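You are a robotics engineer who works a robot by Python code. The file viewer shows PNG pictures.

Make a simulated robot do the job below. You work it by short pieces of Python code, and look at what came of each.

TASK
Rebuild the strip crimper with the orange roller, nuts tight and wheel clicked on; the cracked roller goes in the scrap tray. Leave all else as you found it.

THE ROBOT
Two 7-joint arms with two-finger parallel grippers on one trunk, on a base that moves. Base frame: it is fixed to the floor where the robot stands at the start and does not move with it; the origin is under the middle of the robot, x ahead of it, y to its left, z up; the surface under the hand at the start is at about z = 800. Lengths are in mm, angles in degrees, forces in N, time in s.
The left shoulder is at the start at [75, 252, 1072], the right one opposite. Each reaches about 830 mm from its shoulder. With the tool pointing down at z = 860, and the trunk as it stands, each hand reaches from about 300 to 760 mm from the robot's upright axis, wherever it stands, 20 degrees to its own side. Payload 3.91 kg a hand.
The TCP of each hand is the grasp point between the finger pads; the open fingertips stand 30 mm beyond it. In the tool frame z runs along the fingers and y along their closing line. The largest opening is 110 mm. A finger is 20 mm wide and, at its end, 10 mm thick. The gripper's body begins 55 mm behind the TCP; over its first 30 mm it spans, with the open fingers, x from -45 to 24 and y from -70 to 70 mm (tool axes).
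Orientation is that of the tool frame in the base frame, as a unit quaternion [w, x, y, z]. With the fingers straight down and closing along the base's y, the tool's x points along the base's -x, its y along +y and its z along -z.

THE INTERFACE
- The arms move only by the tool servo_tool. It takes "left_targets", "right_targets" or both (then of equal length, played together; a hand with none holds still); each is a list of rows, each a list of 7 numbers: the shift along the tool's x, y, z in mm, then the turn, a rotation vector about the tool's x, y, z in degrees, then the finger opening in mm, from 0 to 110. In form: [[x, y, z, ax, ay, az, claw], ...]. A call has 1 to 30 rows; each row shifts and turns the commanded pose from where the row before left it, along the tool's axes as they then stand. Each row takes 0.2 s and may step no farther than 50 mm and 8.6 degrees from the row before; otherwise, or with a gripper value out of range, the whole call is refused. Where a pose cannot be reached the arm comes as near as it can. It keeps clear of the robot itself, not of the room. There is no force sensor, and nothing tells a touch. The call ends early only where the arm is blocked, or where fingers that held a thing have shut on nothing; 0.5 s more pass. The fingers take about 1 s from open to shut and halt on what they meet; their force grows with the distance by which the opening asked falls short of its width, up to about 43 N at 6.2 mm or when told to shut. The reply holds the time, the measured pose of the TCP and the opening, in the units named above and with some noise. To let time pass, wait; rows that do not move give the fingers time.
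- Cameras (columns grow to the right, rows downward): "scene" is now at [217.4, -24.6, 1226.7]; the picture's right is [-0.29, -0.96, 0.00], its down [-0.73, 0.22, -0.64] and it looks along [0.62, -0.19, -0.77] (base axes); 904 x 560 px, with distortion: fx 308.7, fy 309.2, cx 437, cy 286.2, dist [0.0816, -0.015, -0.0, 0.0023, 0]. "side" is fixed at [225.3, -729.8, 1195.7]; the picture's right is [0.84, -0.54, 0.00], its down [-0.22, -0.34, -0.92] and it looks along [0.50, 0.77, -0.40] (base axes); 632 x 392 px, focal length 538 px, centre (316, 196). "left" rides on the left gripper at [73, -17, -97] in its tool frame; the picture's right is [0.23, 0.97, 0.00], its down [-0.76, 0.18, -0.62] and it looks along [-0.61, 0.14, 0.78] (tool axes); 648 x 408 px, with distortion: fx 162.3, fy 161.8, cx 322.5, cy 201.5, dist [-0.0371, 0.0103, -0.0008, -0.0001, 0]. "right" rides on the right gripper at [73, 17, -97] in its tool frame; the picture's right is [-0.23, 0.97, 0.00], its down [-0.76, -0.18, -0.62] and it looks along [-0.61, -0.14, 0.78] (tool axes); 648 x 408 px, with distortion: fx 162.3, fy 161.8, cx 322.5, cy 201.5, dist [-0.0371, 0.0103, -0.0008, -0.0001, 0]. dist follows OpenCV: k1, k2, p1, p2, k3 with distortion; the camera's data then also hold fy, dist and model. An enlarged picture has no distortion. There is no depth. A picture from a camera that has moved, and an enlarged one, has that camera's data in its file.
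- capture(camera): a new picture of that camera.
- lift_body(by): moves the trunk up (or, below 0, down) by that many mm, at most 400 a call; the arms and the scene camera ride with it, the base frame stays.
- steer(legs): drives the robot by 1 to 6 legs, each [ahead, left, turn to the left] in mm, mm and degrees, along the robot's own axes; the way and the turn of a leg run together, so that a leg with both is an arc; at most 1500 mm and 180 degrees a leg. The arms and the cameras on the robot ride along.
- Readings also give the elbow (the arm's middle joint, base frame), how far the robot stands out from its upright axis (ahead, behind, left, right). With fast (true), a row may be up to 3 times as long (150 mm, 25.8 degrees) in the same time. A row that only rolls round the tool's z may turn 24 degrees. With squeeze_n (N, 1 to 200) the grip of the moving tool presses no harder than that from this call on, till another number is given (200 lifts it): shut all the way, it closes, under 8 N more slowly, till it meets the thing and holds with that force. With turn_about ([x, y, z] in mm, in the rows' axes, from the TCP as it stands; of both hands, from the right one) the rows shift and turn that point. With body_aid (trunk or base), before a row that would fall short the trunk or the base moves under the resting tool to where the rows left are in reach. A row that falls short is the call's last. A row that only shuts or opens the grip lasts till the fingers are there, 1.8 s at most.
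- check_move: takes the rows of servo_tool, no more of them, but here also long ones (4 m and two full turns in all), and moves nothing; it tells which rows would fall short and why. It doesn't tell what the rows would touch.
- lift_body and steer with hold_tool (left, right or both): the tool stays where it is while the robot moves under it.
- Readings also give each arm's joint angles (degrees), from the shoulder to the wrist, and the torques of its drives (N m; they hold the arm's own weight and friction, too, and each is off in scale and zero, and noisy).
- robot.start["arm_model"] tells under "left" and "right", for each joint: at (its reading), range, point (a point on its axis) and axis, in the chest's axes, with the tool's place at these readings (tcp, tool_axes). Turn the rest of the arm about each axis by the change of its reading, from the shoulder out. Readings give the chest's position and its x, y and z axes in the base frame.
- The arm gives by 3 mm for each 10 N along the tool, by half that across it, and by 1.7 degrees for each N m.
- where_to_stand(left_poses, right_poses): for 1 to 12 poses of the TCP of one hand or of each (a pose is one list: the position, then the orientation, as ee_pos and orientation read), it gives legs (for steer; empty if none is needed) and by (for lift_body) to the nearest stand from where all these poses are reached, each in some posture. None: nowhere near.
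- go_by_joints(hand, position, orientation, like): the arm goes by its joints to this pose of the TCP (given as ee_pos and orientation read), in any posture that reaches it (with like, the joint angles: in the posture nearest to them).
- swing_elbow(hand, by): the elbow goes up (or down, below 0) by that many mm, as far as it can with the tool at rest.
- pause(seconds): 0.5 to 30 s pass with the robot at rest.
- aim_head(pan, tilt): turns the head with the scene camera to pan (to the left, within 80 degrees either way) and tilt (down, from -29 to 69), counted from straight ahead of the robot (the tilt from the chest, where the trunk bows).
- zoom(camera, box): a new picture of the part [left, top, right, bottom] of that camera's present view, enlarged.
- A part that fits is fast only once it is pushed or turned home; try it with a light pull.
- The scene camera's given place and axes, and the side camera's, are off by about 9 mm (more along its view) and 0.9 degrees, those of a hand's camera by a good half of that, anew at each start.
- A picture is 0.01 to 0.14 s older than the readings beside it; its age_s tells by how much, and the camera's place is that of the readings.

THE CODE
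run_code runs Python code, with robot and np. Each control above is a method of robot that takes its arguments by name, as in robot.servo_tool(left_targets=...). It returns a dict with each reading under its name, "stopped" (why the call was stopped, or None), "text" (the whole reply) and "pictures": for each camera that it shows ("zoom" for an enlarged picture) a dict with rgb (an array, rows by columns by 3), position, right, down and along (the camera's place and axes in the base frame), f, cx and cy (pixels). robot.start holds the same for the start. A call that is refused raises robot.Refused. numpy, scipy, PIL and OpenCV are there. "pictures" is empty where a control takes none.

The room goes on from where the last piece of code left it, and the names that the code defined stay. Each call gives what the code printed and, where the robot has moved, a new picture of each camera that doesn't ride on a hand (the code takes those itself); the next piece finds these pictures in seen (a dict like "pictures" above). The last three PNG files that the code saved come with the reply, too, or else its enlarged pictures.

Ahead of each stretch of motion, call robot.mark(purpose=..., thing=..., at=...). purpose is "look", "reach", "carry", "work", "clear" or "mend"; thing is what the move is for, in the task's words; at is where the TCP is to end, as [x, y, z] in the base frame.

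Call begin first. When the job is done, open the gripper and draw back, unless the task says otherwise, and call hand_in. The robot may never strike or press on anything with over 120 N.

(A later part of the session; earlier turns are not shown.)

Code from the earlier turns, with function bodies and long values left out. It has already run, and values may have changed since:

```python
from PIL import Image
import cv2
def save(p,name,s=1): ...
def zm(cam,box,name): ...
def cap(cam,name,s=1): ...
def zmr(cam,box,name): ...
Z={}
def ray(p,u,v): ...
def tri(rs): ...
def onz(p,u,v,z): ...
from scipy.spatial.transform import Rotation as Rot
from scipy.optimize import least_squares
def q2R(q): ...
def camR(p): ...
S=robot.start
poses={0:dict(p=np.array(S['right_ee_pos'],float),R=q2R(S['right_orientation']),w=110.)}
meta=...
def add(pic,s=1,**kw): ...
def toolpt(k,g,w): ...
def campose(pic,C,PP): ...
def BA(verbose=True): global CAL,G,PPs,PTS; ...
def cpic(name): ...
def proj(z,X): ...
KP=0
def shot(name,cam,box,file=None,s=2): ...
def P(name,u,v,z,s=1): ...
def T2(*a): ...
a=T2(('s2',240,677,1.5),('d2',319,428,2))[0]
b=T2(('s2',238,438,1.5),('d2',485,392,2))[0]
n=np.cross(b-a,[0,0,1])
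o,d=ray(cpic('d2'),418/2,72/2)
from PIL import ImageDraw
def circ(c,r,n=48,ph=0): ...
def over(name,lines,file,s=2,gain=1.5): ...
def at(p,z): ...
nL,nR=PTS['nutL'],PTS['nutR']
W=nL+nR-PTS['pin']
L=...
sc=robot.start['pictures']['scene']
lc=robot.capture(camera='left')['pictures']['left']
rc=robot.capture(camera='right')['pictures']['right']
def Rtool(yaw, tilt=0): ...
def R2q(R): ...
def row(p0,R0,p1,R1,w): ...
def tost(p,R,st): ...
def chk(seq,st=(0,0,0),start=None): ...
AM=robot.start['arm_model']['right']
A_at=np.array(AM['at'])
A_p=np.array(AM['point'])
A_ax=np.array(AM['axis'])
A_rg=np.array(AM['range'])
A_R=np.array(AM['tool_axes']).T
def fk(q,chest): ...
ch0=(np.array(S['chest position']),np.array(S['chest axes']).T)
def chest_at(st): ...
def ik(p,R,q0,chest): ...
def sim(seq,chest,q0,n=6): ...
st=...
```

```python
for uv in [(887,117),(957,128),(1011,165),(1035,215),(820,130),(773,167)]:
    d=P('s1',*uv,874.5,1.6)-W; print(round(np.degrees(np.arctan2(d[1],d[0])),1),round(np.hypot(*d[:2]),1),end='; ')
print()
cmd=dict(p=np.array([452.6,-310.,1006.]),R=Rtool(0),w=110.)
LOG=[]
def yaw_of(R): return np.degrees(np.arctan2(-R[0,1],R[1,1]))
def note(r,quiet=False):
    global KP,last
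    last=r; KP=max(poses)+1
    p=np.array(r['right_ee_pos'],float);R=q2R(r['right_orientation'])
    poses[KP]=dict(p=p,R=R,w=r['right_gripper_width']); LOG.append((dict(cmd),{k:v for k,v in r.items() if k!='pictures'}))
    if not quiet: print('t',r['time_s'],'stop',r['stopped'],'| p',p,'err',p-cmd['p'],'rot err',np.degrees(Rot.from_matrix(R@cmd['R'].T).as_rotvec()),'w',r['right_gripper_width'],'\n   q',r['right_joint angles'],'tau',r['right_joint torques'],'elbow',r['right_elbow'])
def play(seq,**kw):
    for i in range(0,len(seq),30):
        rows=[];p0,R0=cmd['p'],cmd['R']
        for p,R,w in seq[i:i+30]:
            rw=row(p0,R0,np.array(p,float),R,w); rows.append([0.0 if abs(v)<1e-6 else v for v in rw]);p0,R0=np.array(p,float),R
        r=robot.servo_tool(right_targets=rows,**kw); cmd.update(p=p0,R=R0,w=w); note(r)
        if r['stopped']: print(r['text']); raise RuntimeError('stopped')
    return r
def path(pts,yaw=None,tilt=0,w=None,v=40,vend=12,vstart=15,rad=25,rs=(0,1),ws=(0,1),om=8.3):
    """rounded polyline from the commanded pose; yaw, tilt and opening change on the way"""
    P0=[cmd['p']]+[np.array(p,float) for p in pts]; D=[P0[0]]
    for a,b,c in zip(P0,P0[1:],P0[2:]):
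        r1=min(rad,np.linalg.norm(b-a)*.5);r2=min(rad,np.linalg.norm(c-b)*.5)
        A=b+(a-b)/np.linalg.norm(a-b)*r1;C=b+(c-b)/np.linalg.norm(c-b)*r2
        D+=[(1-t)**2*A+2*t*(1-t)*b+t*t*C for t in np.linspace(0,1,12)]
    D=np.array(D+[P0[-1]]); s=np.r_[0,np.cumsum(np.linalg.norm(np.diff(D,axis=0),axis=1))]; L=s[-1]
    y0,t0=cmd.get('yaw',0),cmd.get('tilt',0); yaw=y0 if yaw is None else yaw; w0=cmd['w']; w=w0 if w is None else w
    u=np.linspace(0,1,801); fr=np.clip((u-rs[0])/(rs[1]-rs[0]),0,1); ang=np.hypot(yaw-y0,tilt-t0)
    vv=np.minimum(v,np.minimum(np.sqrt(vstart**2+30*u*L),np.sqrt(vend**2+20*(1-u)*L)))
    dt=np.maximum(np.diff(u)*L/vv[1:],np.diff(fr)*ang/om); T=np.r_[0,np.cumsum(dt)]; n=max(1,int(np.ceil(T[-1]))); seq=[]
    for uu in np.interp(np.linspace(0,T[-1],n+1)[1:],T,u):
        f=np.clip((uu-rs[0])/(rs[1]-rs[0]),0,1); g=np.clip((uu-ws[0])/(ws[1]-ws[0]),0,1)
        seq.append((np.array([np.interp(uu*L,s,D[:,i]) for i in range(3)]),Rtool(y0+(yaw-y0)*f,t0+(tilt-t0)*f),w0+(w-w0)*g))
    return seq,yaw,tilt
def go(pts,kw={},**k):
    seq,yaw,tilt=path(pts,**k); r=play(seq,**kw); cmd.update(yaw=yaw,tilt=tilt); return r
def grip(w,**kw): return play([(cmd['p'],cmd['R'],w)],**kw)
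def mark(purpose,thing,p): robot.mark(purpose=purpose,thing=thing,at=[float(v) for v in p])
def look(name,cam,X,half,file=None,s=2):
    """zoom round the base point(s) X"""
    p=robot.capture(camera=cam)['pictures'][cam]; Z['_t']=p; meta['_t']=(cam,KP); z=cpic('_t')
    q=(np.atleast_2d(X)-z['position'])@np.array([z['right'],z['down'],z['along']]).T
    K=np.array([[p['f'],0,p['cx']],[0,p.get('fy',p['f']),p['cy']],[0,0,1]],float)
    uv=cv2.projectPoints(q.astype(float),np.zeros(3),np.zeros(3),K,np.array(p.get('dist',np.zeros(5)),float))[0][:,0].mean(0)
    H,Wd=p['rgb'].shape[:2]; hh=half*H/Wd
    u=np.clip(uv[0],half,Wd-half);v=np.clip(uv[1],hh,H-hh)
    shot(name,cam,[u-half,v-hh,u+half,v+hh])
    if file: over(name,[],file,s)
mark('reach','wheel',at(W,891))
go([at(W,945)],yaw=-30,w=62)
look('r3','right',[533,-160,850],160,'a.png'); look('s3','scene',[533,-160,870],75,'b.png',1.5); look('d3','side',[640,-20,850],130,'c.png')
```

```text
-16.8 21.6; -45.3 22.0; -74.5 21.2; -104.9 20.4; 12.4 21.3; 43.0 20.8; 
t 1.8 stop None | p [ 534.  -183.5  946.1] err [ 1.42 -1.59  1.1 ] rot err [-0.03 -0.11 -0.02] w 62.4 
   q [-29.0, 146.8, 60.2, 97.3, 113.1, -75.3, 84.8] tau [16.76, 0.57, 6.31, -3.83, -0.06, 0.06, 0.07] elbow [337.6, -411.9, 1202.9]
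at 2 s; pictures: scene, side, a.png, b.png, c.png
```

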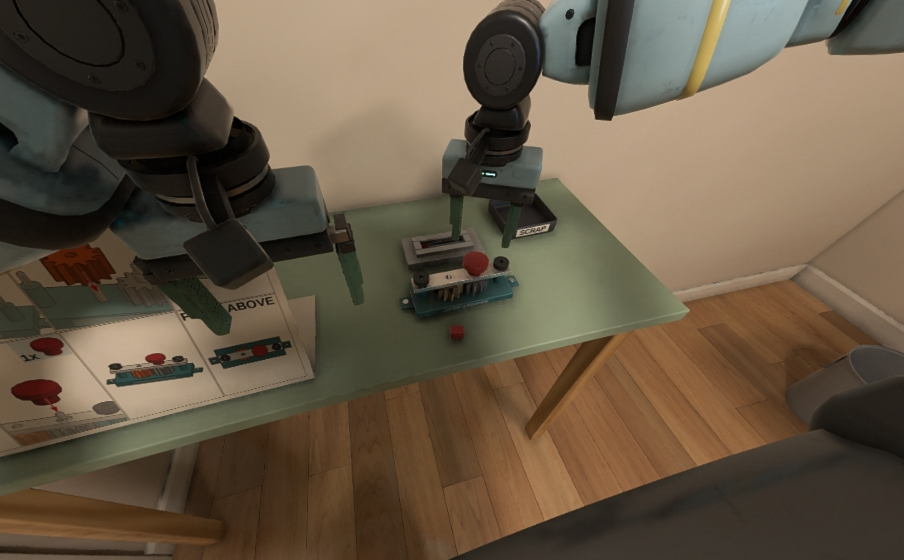

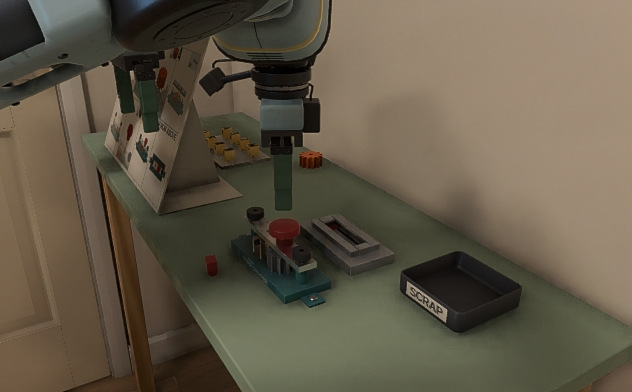

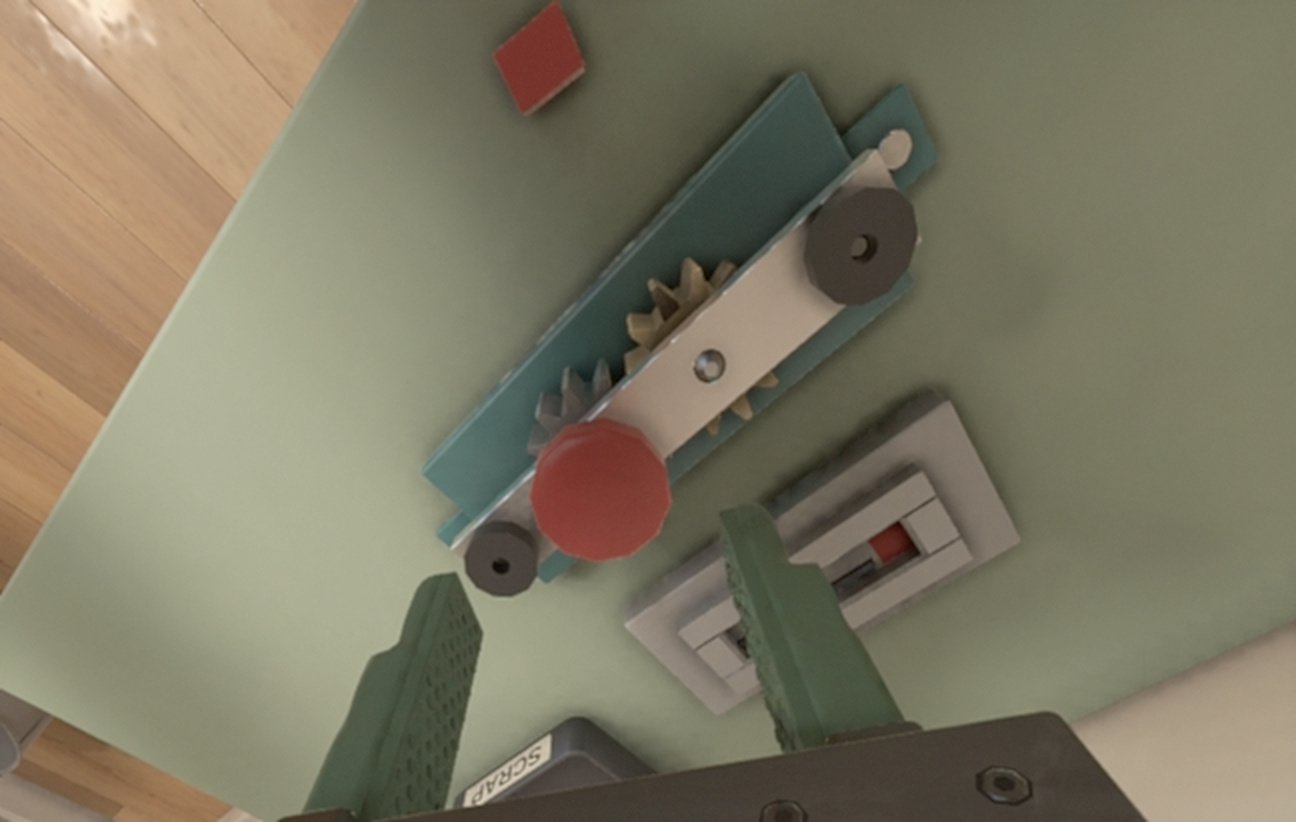

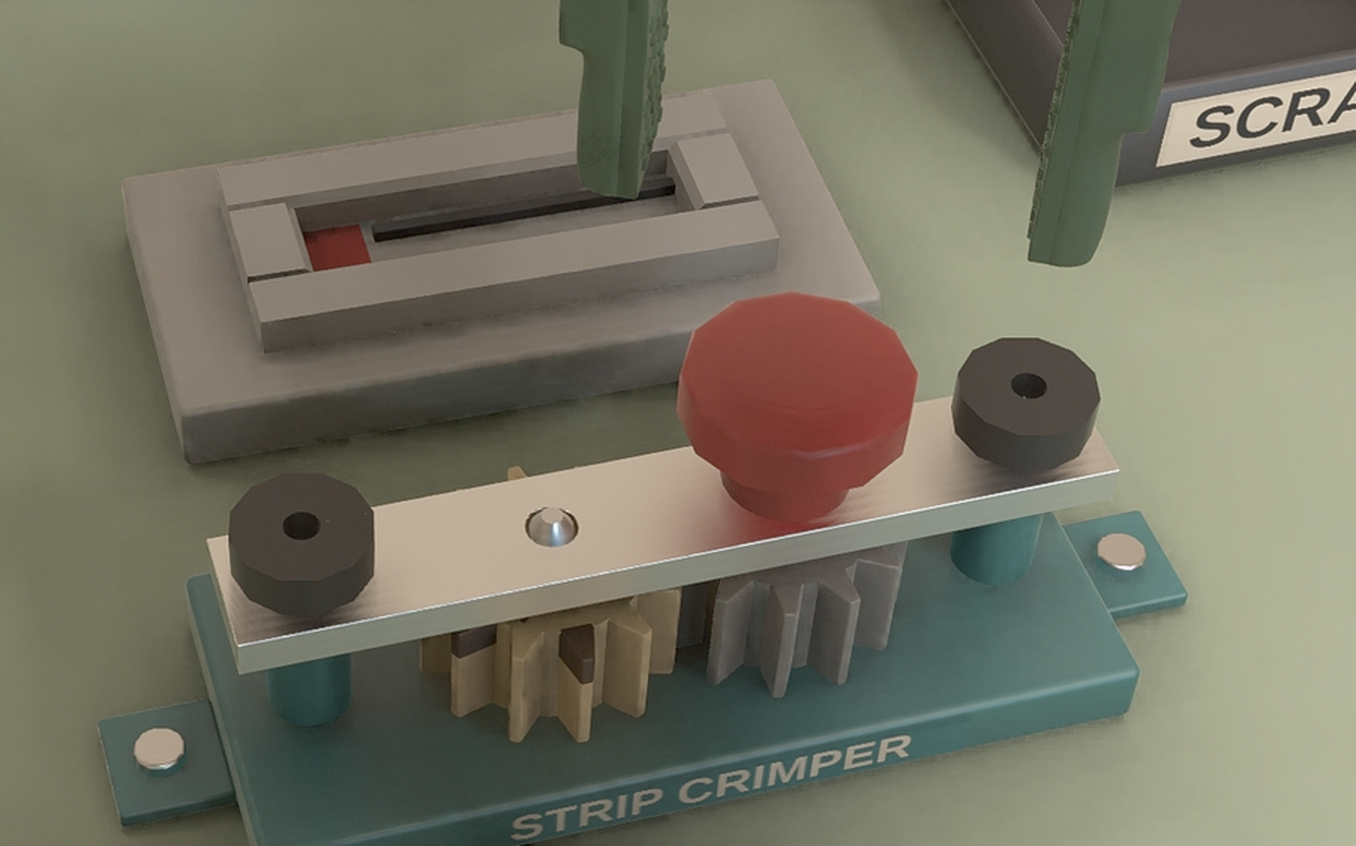

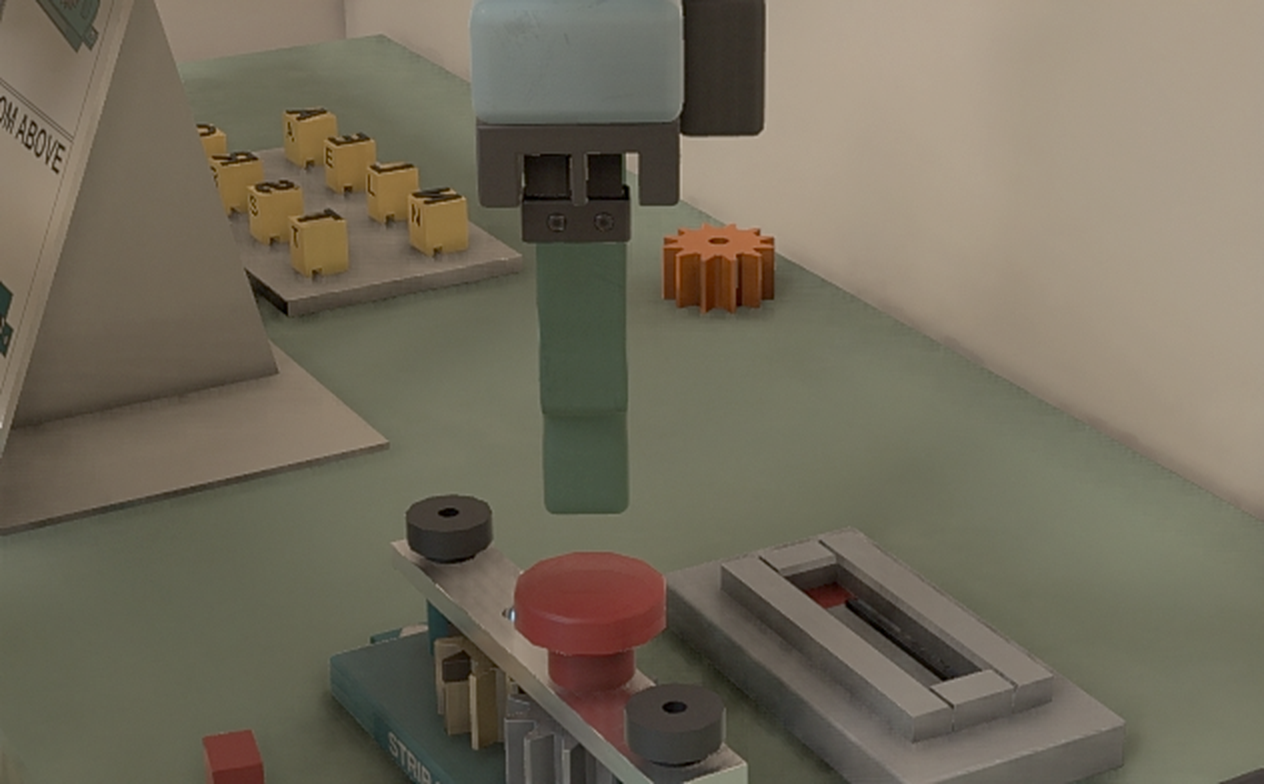

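```python
def chest_now(r=None):
    r=r or last; return (np.array(r['chest position']),np.array(r['chest axes']).T)
print(last['text'])
print('fk',fk(np.array(last['right_joint angles']),chest_now())[0])
print('cam in tool',poses[1]['R'].T@(Z['r3']['position']-poses[1]['p']), Z['s3']['position'])
add('r3',2,nutL=(863,248),nutR=(501,567),pin=(709,368),boltL=(896,149),barFL=(877,151),barFR=(450,549),baseFL=(803,73),baseFR=(423,473),T_mf=(457,572),T_mb=(483,633),T_pf=(720,513),T_p1=(783,819),T_p2=(1004,785))
add('s3',1.5,nutL=(301,525),nutR=(1028,386),pin=(552,514),boltL=(159,746),boltR=(1122,551),T_pf=(639,198),T_mf=(1029,260))
add('d3',2,nutL=(448,512),nutR=(674,708),orange=(719,240))
add('r2',2,orange=(741,506))
BA()
for uv in [(700,212),(900,325),(1250,512)]: print('back edge',P('d3',*uv,802.5,2))
print('letters corner',P('d3',521,270,802.5,2))
```

```text
time_s: 1.8
left_ee_pos: [426.5, 60.2, 1002.2]
left_orientation: [0.0, 0.0, 1.0, 0.0]
left_gripper_width: 109.7
left_joint angles: [117.0, 19.5, -63.3, 109.6, 94.4, -115.2, 90.0]
left_joint torques: [16.37, -1.39, 7.41, -0.22, 0.0, 0.03, 0.21]
left_elbow: [398.7, 335.8, 1060.1]
right_ee_pos: [534.0, -183.5, 946.1]
right_orientation: [0.001, 0.259, 0.966, 0.0]
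right_gripper_width: 62.4
right_joint angles: [-29.0, 146.8, 60.2, 97.3, 113.1, -75.3, 84.8]
right_joint torques: [16.76, 0.57, 6.31, -3.83, -0.06, 0.06, 0.07]
right_elbow: [337.6, -411.9, 1202.9]
right joints allow a turn about the tool's z of: [80.0, -260.0]
trunk travel left (down, up): [-336.0, 179.0]
robot x, y, heading: [0.4, -1.3, 0.1]
stands out: [585.0, 309.0, 407.0, 491.0]
chest position: [58.2, -0.0, 1082.4]
chest axes: [[0.8514, 0.0, -0.5245], [0.0, 1.0, 0.0], [0.5245, 0.0, 0.8514]]
head pan, tilt: [-16.8, 50.0]
fk [ 534.56 -183.07  946.92]
cam in tool [ 72.95  16.69 -96.43] [ 217.4  -24.5 1226.9]
cost 42.47601535564392
scene [-3.36  6.65  4.34  0.66  0.07 -0.41] [1.2  1.54 1.39 0.2  0.14 0.09]
side [ 4.58  1.16  4.59 -0.15 -0.15 -0.28] [1.31 1.24 2.19 0.12 0.12 0.17]
left [ 0.09  1.26  2.9  -0.01  0.44  0.11] [1.52 1.49 2.07 0.25 0.26 0.18]
right [ 5.74  2.   -6.14  0.06 -0.68  0.66] [0.55 0.19 0.68 0.19 0.08 0.08]
g [  9.56  30.02  23.27  25.01  45.71 -63.25   0.53]
pose 0 [ 0.27 -0.05 -0.02  0.01 -0.07 -0.06]
pose 1 [-0.35  0.02  0.08  0.01  0.07 -0.01]
nutL [536.66 -91.77 860.07] [0.6  0.59 0.78]
nutR [ 533.09 -226.79  860.01] [0.53 0.38 0.77]
pin [ 535.66 -137.29  849.86] [0.6  0.48 0.83]
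boltL [537.47 -62.73 807.1 ] [0.71 0.7  0.93]
boltR [ 532.38 -255.63  807.03] [0.63 0.42 0.92]
barFL [524.61 -76.4  846.55] [0.61 0.64 0.8 ]
barFR [ 520.19 -241.18  846.59] [0.54 0.38 0.79]
barBR [ 545.87 -241.63  846.63] [0.65 0.45 0.81]
baseFL [503.4  -74.61 813.03] [0.64 0.66 0.88]
baseFR [ 499.43 -242.    813.16] [0.58 0.41 0.87]
orange [785.93 154.97 825.01] [3.32 3.79 2.54]
[('baseFR', 'r1', array([0.34, 1.09])), ('T_pb', 'rf', array([-0.59, -1.13]))]
back edge [833.93 247.47 802.5 ]
back edge [827.99  81.56 802.5 ]
back edge [ 826.16 -129.66  802.5 ]
letters corner [727.21 222.49 802.5 ]
at 2 s; pictures: none, as the robot has not moved
```

```python
def phase(name,uvs,z,s=2,c=None):
    X=np.array([P(name,*uv,z,s) for uv in uvs]); c=X.mean(0) if c is None else at(c,z); d=X-c
    a=np.arctan2(d[:,1],d[:,0]); print('centre',c,'r',np.hypot(d[:,0],d[:,1]).round(1),'ang',(np.degrees(a)%30).round(1),'phase',np.degrees(np.angle(np.exp(12j*a).mean()))/12)
phase('r2',[(788,405),(880,396),(932,414),(933,457),(883,512),(797,563),(698,598),(613,608),(559,592),(550,554),(594,499),(682,444)],824.5)
nL,nR,PIN,OR=PTS['nutL'],PTS['nutR'],PTS['pin'],PTS['orange']; W=nL+nR-PIN
def stand(sh,h):
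    Q=Rot.from_euler('z',h,degrees=True).as_matrix(); o=Q@[75,-252,0]; return (round(sh[0]-o[0]),round(sh[1]-o[1]),h)
def tcp_for(tip,R,d=30): return np.array(tip,float)-R[:,2]*d
print('here nutL',chk([(at(nL,880),Rtool(-30))],start=(cmd['p'],cmd['R']))['text'])
for sh,h,tl in [((185,-215),55,30),((200,-210),55,30),((200,-200),50,30),((210,-200),50,25),((190,-190),50,30),((190,-190),45,30),((175,-200),52,35)]:
    st=stand(sh,h)
    R=Rtool(5,tl)
    seq=[(at(W,890),Rtool(-30)),([570,-310,840],Rtool(-30)),(at(nR,880),Rtool(-80)),(at(nR,880),Rtool(50)),(at(nR,880),Rtool(200)),(at(nL,880),Rtool(200)),([455,-265,835],Rtool(90)),([690,-350,860],Rtool(60)),([720,0,900],R),(tcp_for(at(OR,860),R,22),R),(tcp_for(at(OR,817),R,22),R),([720,0,900],R),(tcp_for(at(PIN,830),Rtool(90,tl),22),Rtool(90,tl))]
    print(sh,st,tl,chk(seq,st,start=(cmd['p'],cmd['R']))['text'])
```

```text
centre [786.37 155.5  824.5 ] r [24.4 23.9 23.9 23.8 24.  24.1 24.2 24.1 24.  24.2 24.4 24.4] ang [11.9 11.6 12.9 12.9 12.4 12.5 12.6 13.2 13.  13.4 12.5 12. ] phase 12.58177042498258
here nutL right hand would fall short: row 1 (row 1: joint 2 at its end (1 is at the shoulder); short by 72.0 mm and 0.0 degrees; another posture of the arm reaches the last pose; with body_aid the robot looks for a place from which the rows are in reach)
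(185, -215) (-64, -132, 55) 30 every row is in reach
(200, -210) (-49, -127, 55) 30 every row is in reach
(200, -200) (-41, -95, 50) 30 every row is in reach
(210, -200) (-31, -95, 50) 25 every row is in reach
(190, -190) (-51, -85, 50) 30 every row is in reach
(190, -190) (-41, -65, 45) 30 every row is in reach
(175, -200) (-70, -104, 52) 35 every row is in reach
at 2 s; pictures: scene, side
```

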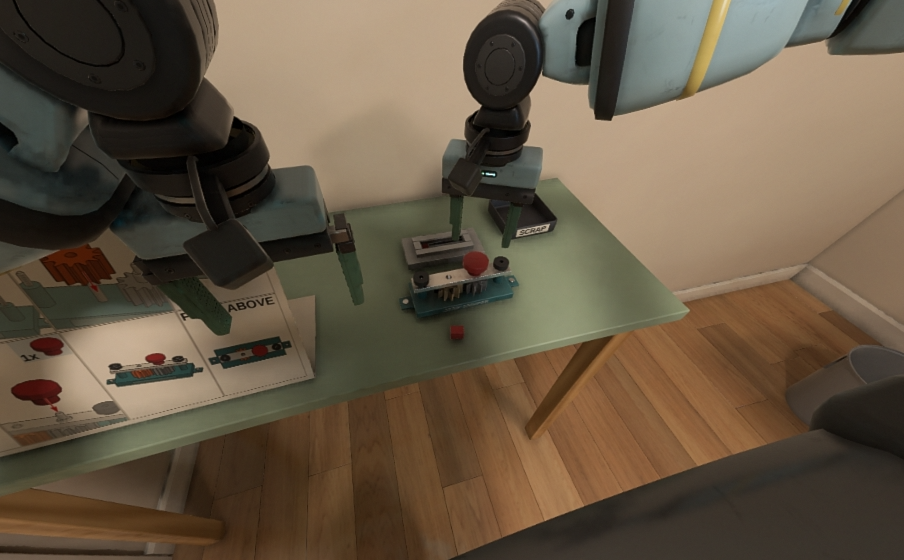

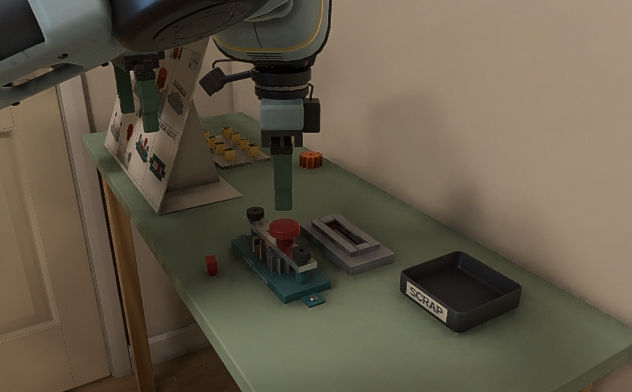

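```python
mark('look','strip crimper',cmd['p'])
r=robot.aim_head(pan=-70,tilt=48); note(r); print(r['head pan, tilt'])
```

```text
t 3.4 stop None | p [ 534.  -183.4  946.1] err [ 1.42 -1.49  1.1 ] rot err [-0.03 -0.11 -0.02] w 62.4 
   q [-29.0, 146.8, 60.1, 97.4, 113.2, -75.3, 84.8] tau [16.37, 0.41, 6.64, -3.5, -0.04, 0.01, 0.12] elbow [337.6, -411.9, 1202.9]
[-70.1, 48.0]
at 3 s; pictures: scene, side
```

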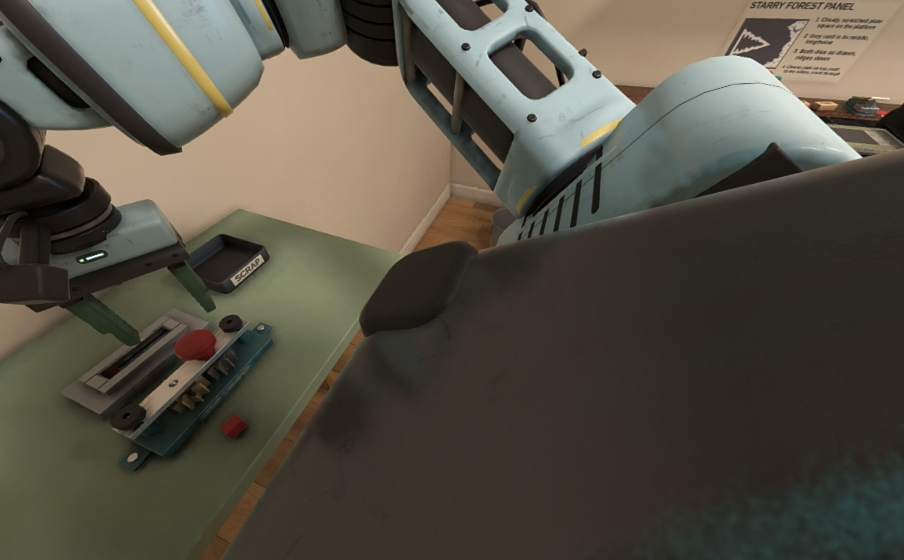

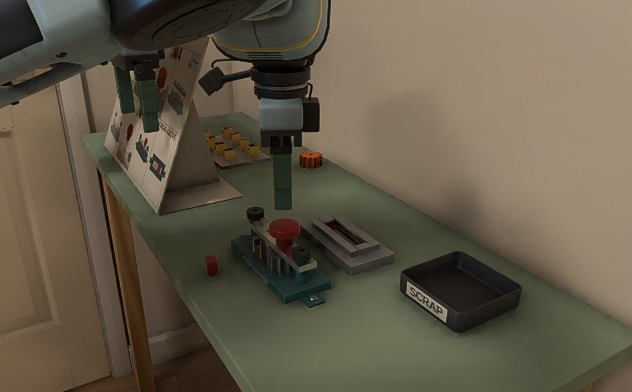

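```python
st=stand((200,-203),51); th=np.radians(st[2])
V=np.array([[np.sin(th),-(1-np.cos(th))],[1-np.cos(th),np.sin(th)]])/th
leg=np.linalg.solve(V,np.array(st[:2],float)); print(st,leg)
mark('reach','wheel',at(W,891))
r=robot.steer(legs=[[float(leg[0]),float(leg[1]),float(st[2])]],hold_tool='right'); note(r); print(r['text'])
if not r['stopped']:
    r=robot.aim_head(pan=-42,tilt=45); note(r)
```

```text
(-43, -103, 51) [-85.96 -76.97]
t 11.2 stop None | p [ 534.6 -180.5  946.3] err [2.02 1.41 1.3 ] rot err [ 0.05 -0.25  0.45] w 62.4 
   q [-10.0, 71.9, 64.7, 127.0, 91.7, -115.1, 103.3] tau [3.91, 9.66, 5.99, -0.36, -0.04, -0.01, 0.0] elbow [425.7, -439.7, 1003.9]
time_s: 11.2
left_ee_pos: [178.3, 267.9, 1002.3]
left_orientation: [0.0, -0.432, 0.902, -0.001]
left_gripper_width: 109.7
left_joint angles: [117.1, 19.5, -63.2, 109.5, 94.5, -115.2, 90.1]
left_joint torques: [15.67, -1.03, 6.89, 0.17, -0.02, -0.02, 0.12]
left_elbow: [-57.1, 419.0, 1057.6]
right_ee_pos: [534.6, -180.5, 946.3]
right_orientation: [0.002, 0.255, 0.967, 0.001]
right_gripper_width: 62.4
right_joint angles: [-10.0, 71.9, 64.7, 127.0, 91.7, -115.1, 103.3]
right_joint torques: [3.91, 9.66, 5.99, -0.36, -0.04, -0.01, 0.0]
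right_elbow: [425.7, -439.7, 1003.9]
trunk travel left (down, up): [-335.0, 179.0]
robot x, y, heading: [-43.4, -100.0, 50.9]
stands out: [482.0, 310.0, 406.0, 644.0]
chest position: [-6.4, -57.4, 1082.8]
chest axes: [[0.534, 0.6626, -0.5252], [-0.7786, 0.6275, -0.0001], [0.3295, 0.409, 0.851]]
head pan, tilt: [-70.1, 48.0]
t 12.5 stop None | p [ 534.6 -180.7  946.3] err [2.02 1.21 1.3 ] rot err [ 0.05 -0.25  0.45] w 62.4 
   q [-10.0, 71.9, 64.7, 127.0, 91.7, -115.1, 103.3] tau [3.34, 10.7, 5.62, -0.82, -0.01, 0.08, 0.05] elbow [425.7, -439.7, 1003.9]
at 13 s; pictures: scene, side
```

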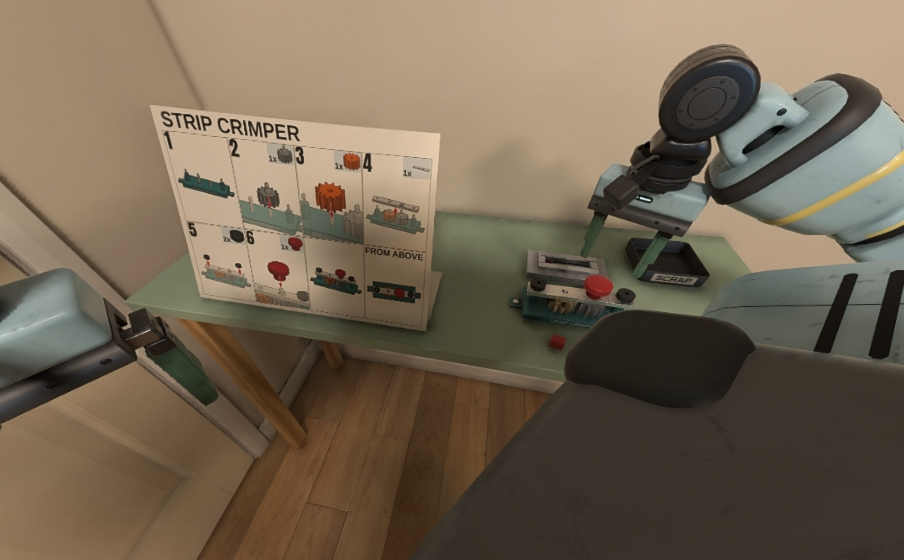

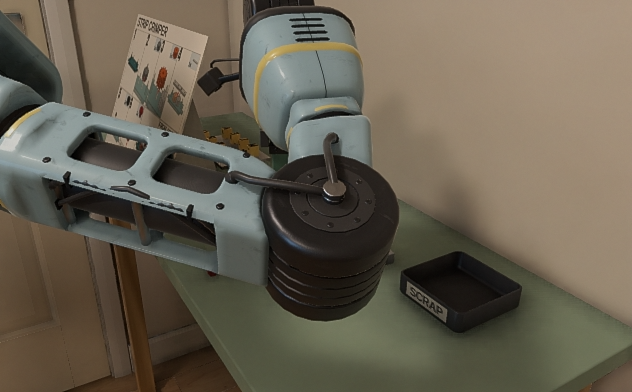

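```python
r=robot.swing_elbow(hand='right',by=210); note(r); print(r['text'])
shot('board','scene',[145,100,450,335]); over('board',[],'a.png',2,1.2)
look('r4','right',[533,-160,850],135,'b.png'); look('s4','scene',[533,-170,880],90,'c.png',1.5)
```

```text
t 14.7 stop None | p [ 534.6 -180.6  946.2] err [2.02 1.31 1.2 ] rot err [-0.06 -0.22  0.45] w 62.4 
   q [-66.9, 72.9, 109.4, 127.0, 98.7, -97.5, 101.6] tau [2.71, -2.85, 6.51, -1.28, 0.01, -0.1, 0.17] elbow [415.7, -458.3, 1090.7]
time_s: 14.7
left_ee_pos: [178.3, 267.8, 1002.0]
left_orientation: [0.0, -0.432, 0.902, -0.001]
left_gripper_width: 109.7
left_joint angles: [117.0, 19.4, -63.2, 109.5, 94.4, -115.3, 90.1]
left_joint torques: [16.54, -1.47, 7.17, -0.18, -0.03, 0.02, 0.19]
left_elbow: [-57.1, 419.0, 1057.6]
right_ee_pos: [534.6, -180.6, 946.2]
right_orientation: [0.002, 0.255, 0.967, 0.0]
right_gripper_width: 62.4
right_joint angles: [-66.9, 72.9, 109.4, 127.0, 98.7, -97.5, 101.6]
right_joint torques: [2.71, -2.85, 6.51, -1.28, 0.01, -0.1, 0.17]
right_elbow: [415.7, -458.3, 1090.7]
right hand out of reach, approached as far as the arm can: row 1
trunk travel left (down, up): [-335.0, 179.0]
robot x, y, heading: [-43.4, -100.0, 50.9]
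stands out: [482.0, 310.0, 406.0, 644.0]
chest position: [-6.4, -57.5, 1083.0]
chest axes: [[0.534, 0.6627, -0.525], [-0.7787, 0.6274, -0.0001], [0.3294, 0.4088, 0.8511]]
head pan, tilt: [-42.0, 45.1]
at 15 s; pictures: scene, side, a.png, b.png, c.png
```

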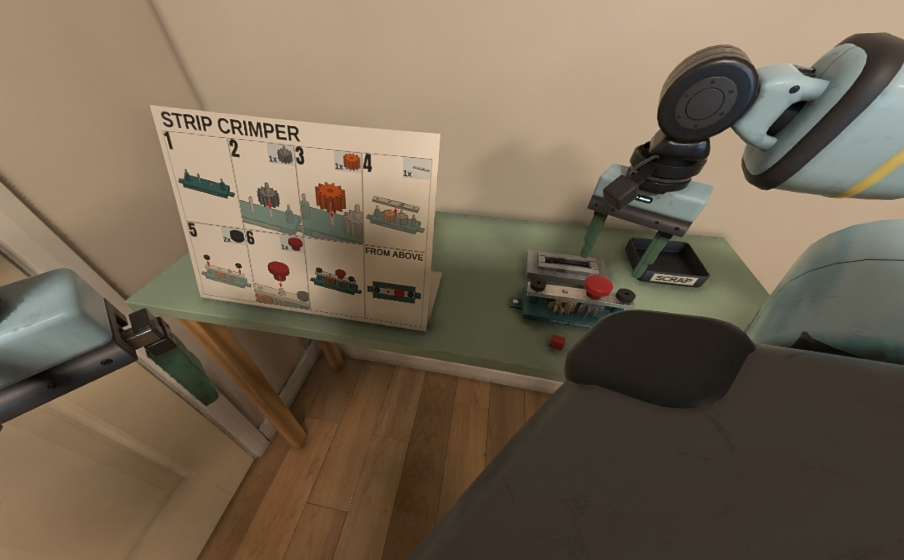

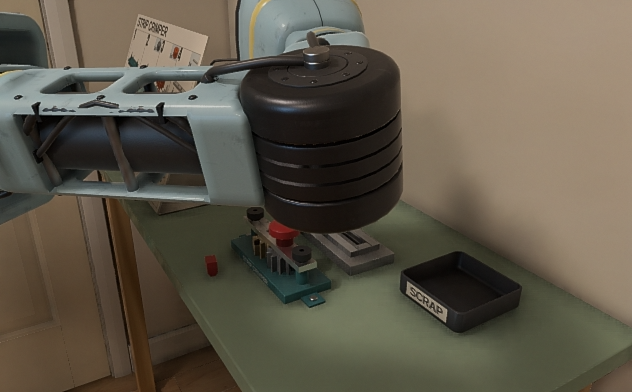

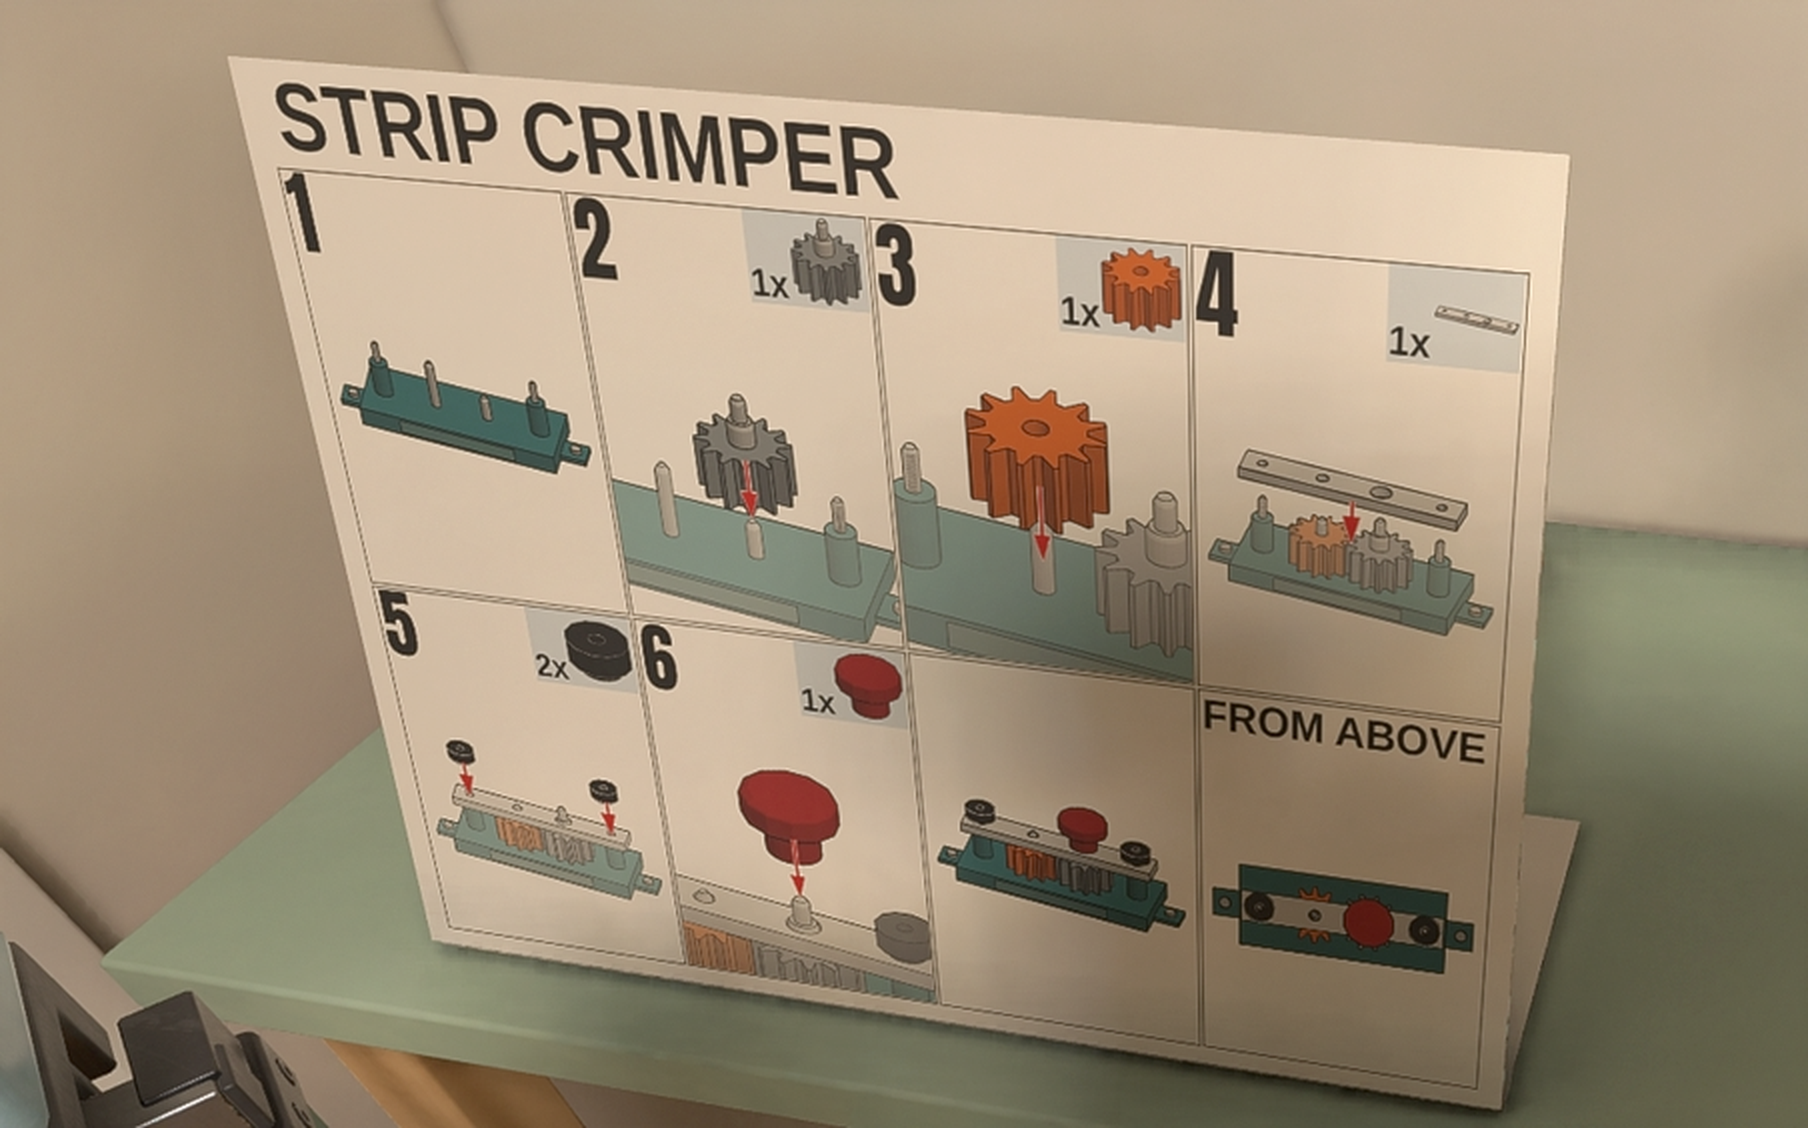

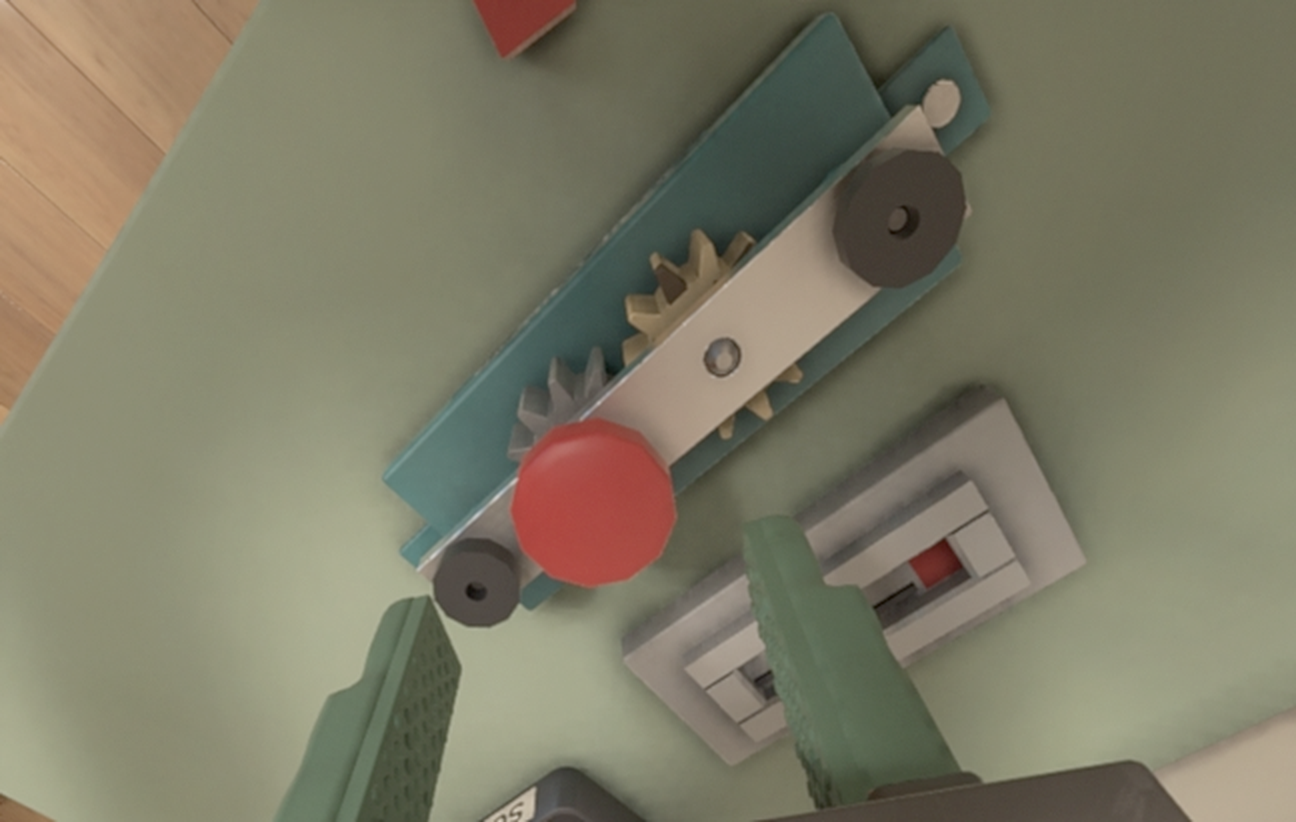

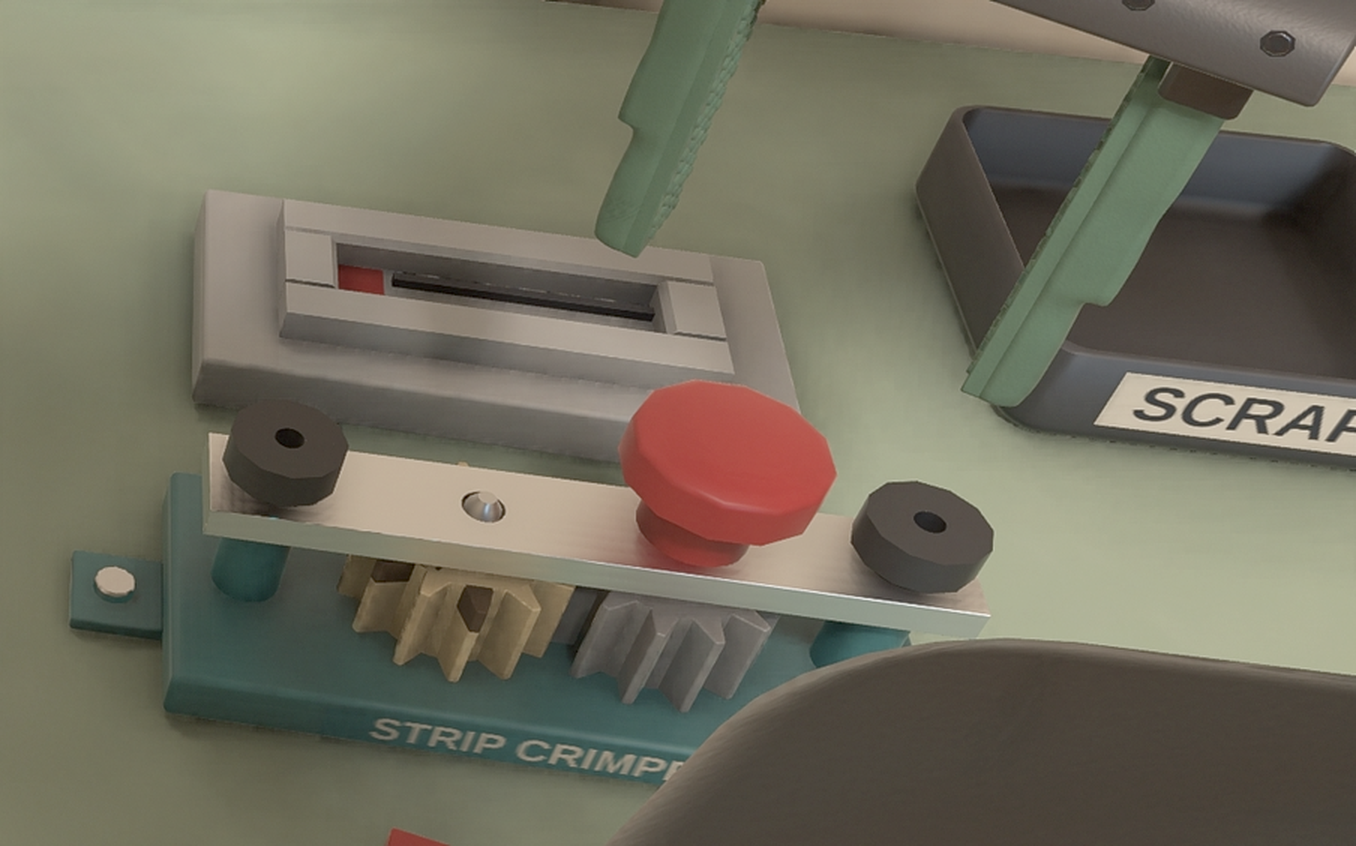

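```python
add('r4',2,nutL=(903,222),nutR=(476,592),pin=(723,361),boltL=(941,104),barFL=(918,106),barFR=(417,571),baseFL=(833,13),baseFR=(384,479),T_mf=(429,595),T_mb=(461,668),T_pf=(743,525))
add('s4',1.5,nutL=(290,438),nutR=(930,522),pin=(486,497),boltL=(114,581),barFL=(208,511),barFR=(990,615),T_pf=(637,258),T_mf=(960,389),T_m2=(1277,43))
BA()
nL,nR,PIN,OR=PTS['nutL'],PTS['nutR'],PTS['pin'],PTS['orange']; W=nL+nR-PIN; print(W)
L=[circ(at(n,z),12.7,12,15) for n in(nL,nR) for z in(nL[2],)]+[circ(at(W,875),20.7,12,14),circ(at(W,866),20.7,12,14),circ(at(W,849.5),12)]
over('r4',L,'a.png'); over('s4',L,'b.png',1.5)
```

```text
cost 51.6454957721219
scene [-3.99  7.48  1.58  0.68  0.03 -0.48] [0.85 1.19 0.68 0.15 0.1  0.04]
side [ 5.55  1.01  0.25 -0.17 -0.19 -0.35] [1.05 1.09 1.33 0.09 0.1  0.13]
left [ 1.91  1.38  2.14 -0.    0.47  0.08] [1.26 1.44 1.97 0.24 0.25 0.16]
right [ 6.23  2.11 -6.96  0.08 -0.67  0.65] [0.45 0.17 0.54 0.15 0.07 0.07]
g [  9.63  30.09  23.4   25.17  46.   -63.81   0.79]
pose 0 [ 0.16 -0.53  0.18 -0.03 -0.08 -0.01]
pose 1 [-0.09  0.43 -0.11  0.01  0.05  0.02]
pose 5 [-0.43 -0.05 -0.04  0.    0.05 -0.04]
nutL [536.97 -90.75 859.23] [0.43 0.33 0.64]
nutR [ 533.62 -226.71  859.18] [0.41 0.33 0.64]
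pin [ 536.04 -136.53  848.98] [0.46 0.32 0.7 ]
boltL [537.82 -61.47 805.82] [0.52 0.37 0.72]
boltR [ 532.94 -255.79  805.79] [0.49 0.37 0.71]
barFL [524.79 -75.24 845.55] [0.44 0.34 0.65]
barFR [ 520.67 -241.26  845.65] [0.41 0.34 0.65]
barBR [ 546.49 -241.61  845.69] [0.54 0.43 0.67]
baseFL [503.48 -73.45 811.84] [0.46 0.36 0.7 ]
baseFR [ 499.73 -242.04  811.96] [0.44 0.36 0.7 ]
orange [787.61 157.78 823.96] [3.02 3.48 2.3 ]
[('pin', 'r3', array([0.56, 0.24])), ('baseFR', 'r1', array([0.35, 1.13])), ('T_pb', 'rf', array([-0.71, -1.12]))]
[ 534.55 -180.93  869.43]
at 15 s; pictures: a.png, b.png
```

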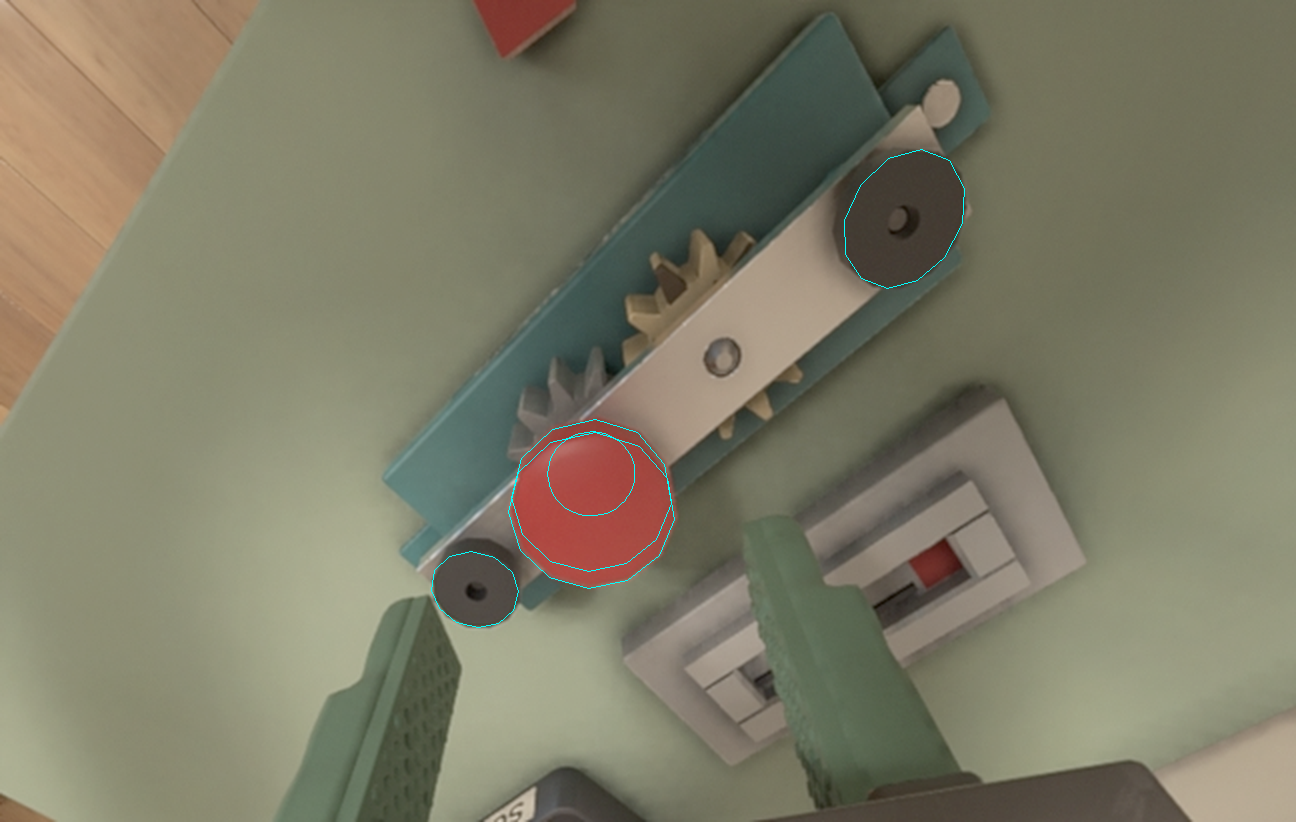

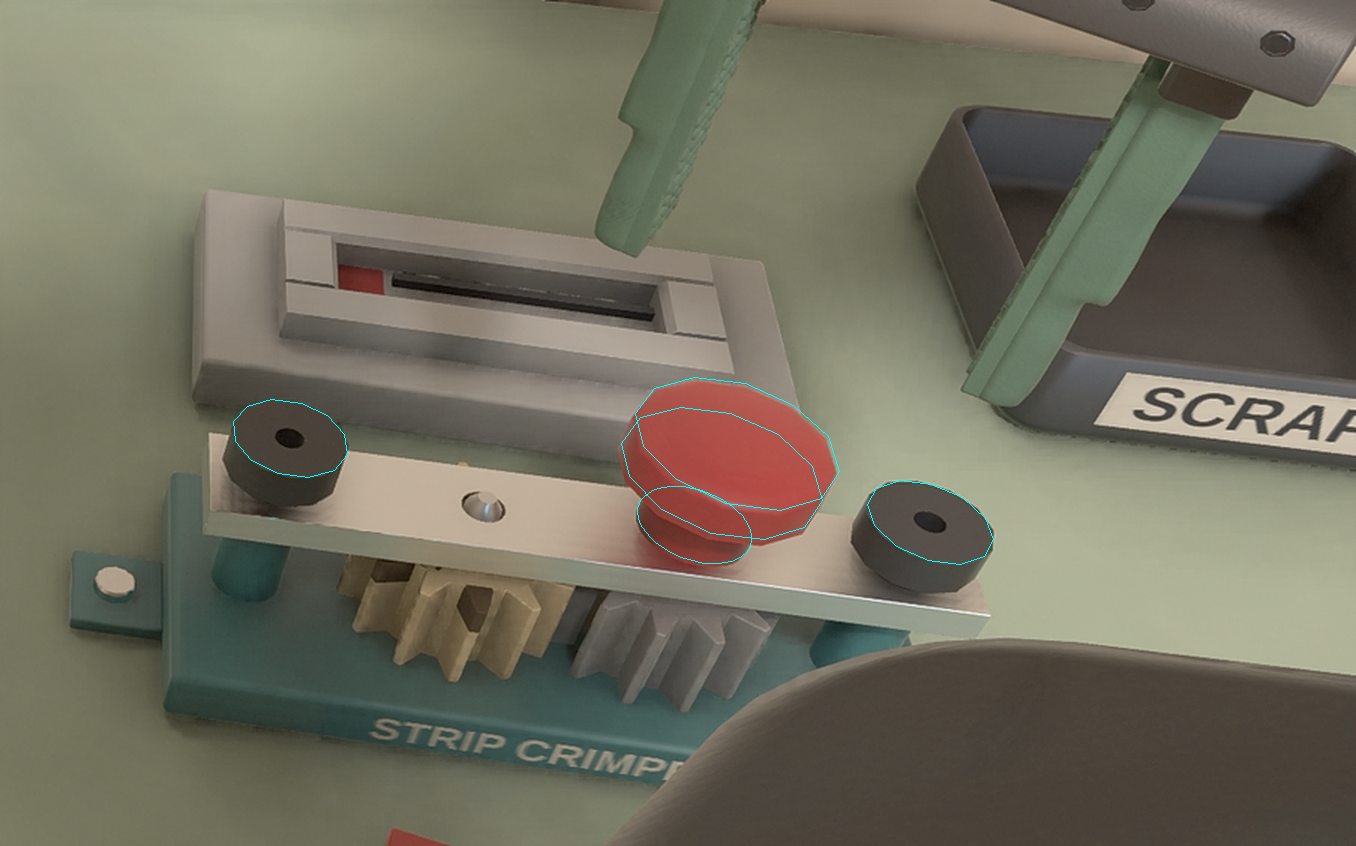

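```python
def resync(): cmd.update(p=poses[KP]['p'].copy(),R=poses[KP]['R'].copy())
resync(); W=np.array([534.5,-180.6,870])
go([at(W,891.5)],yaw=-31,w=52,vend=8)
look('r5','right',W,110,'a.png'); look('s5','scene',W,75,'b.png',1.5); look('d5','side',W,60,'c.png')
```

```text
t 15.9 stop None | p [ 534.4 -180.4  891.9] err [-0.1  0.2  0.4] rot err [-0.03 -0.11 -0.07] w 51.2 
   q [-58.0, 72.5, 91.0, 128.2, 90.7, -91.3, 102.9] tau [2.02, -1.17, 6.47, -0.11, -0.12, 0.13, 0.14] elbow [410.8, -464.3, 1072.2]
at 16 s; pictures: scene, side, a.png, b.png, c.png
```

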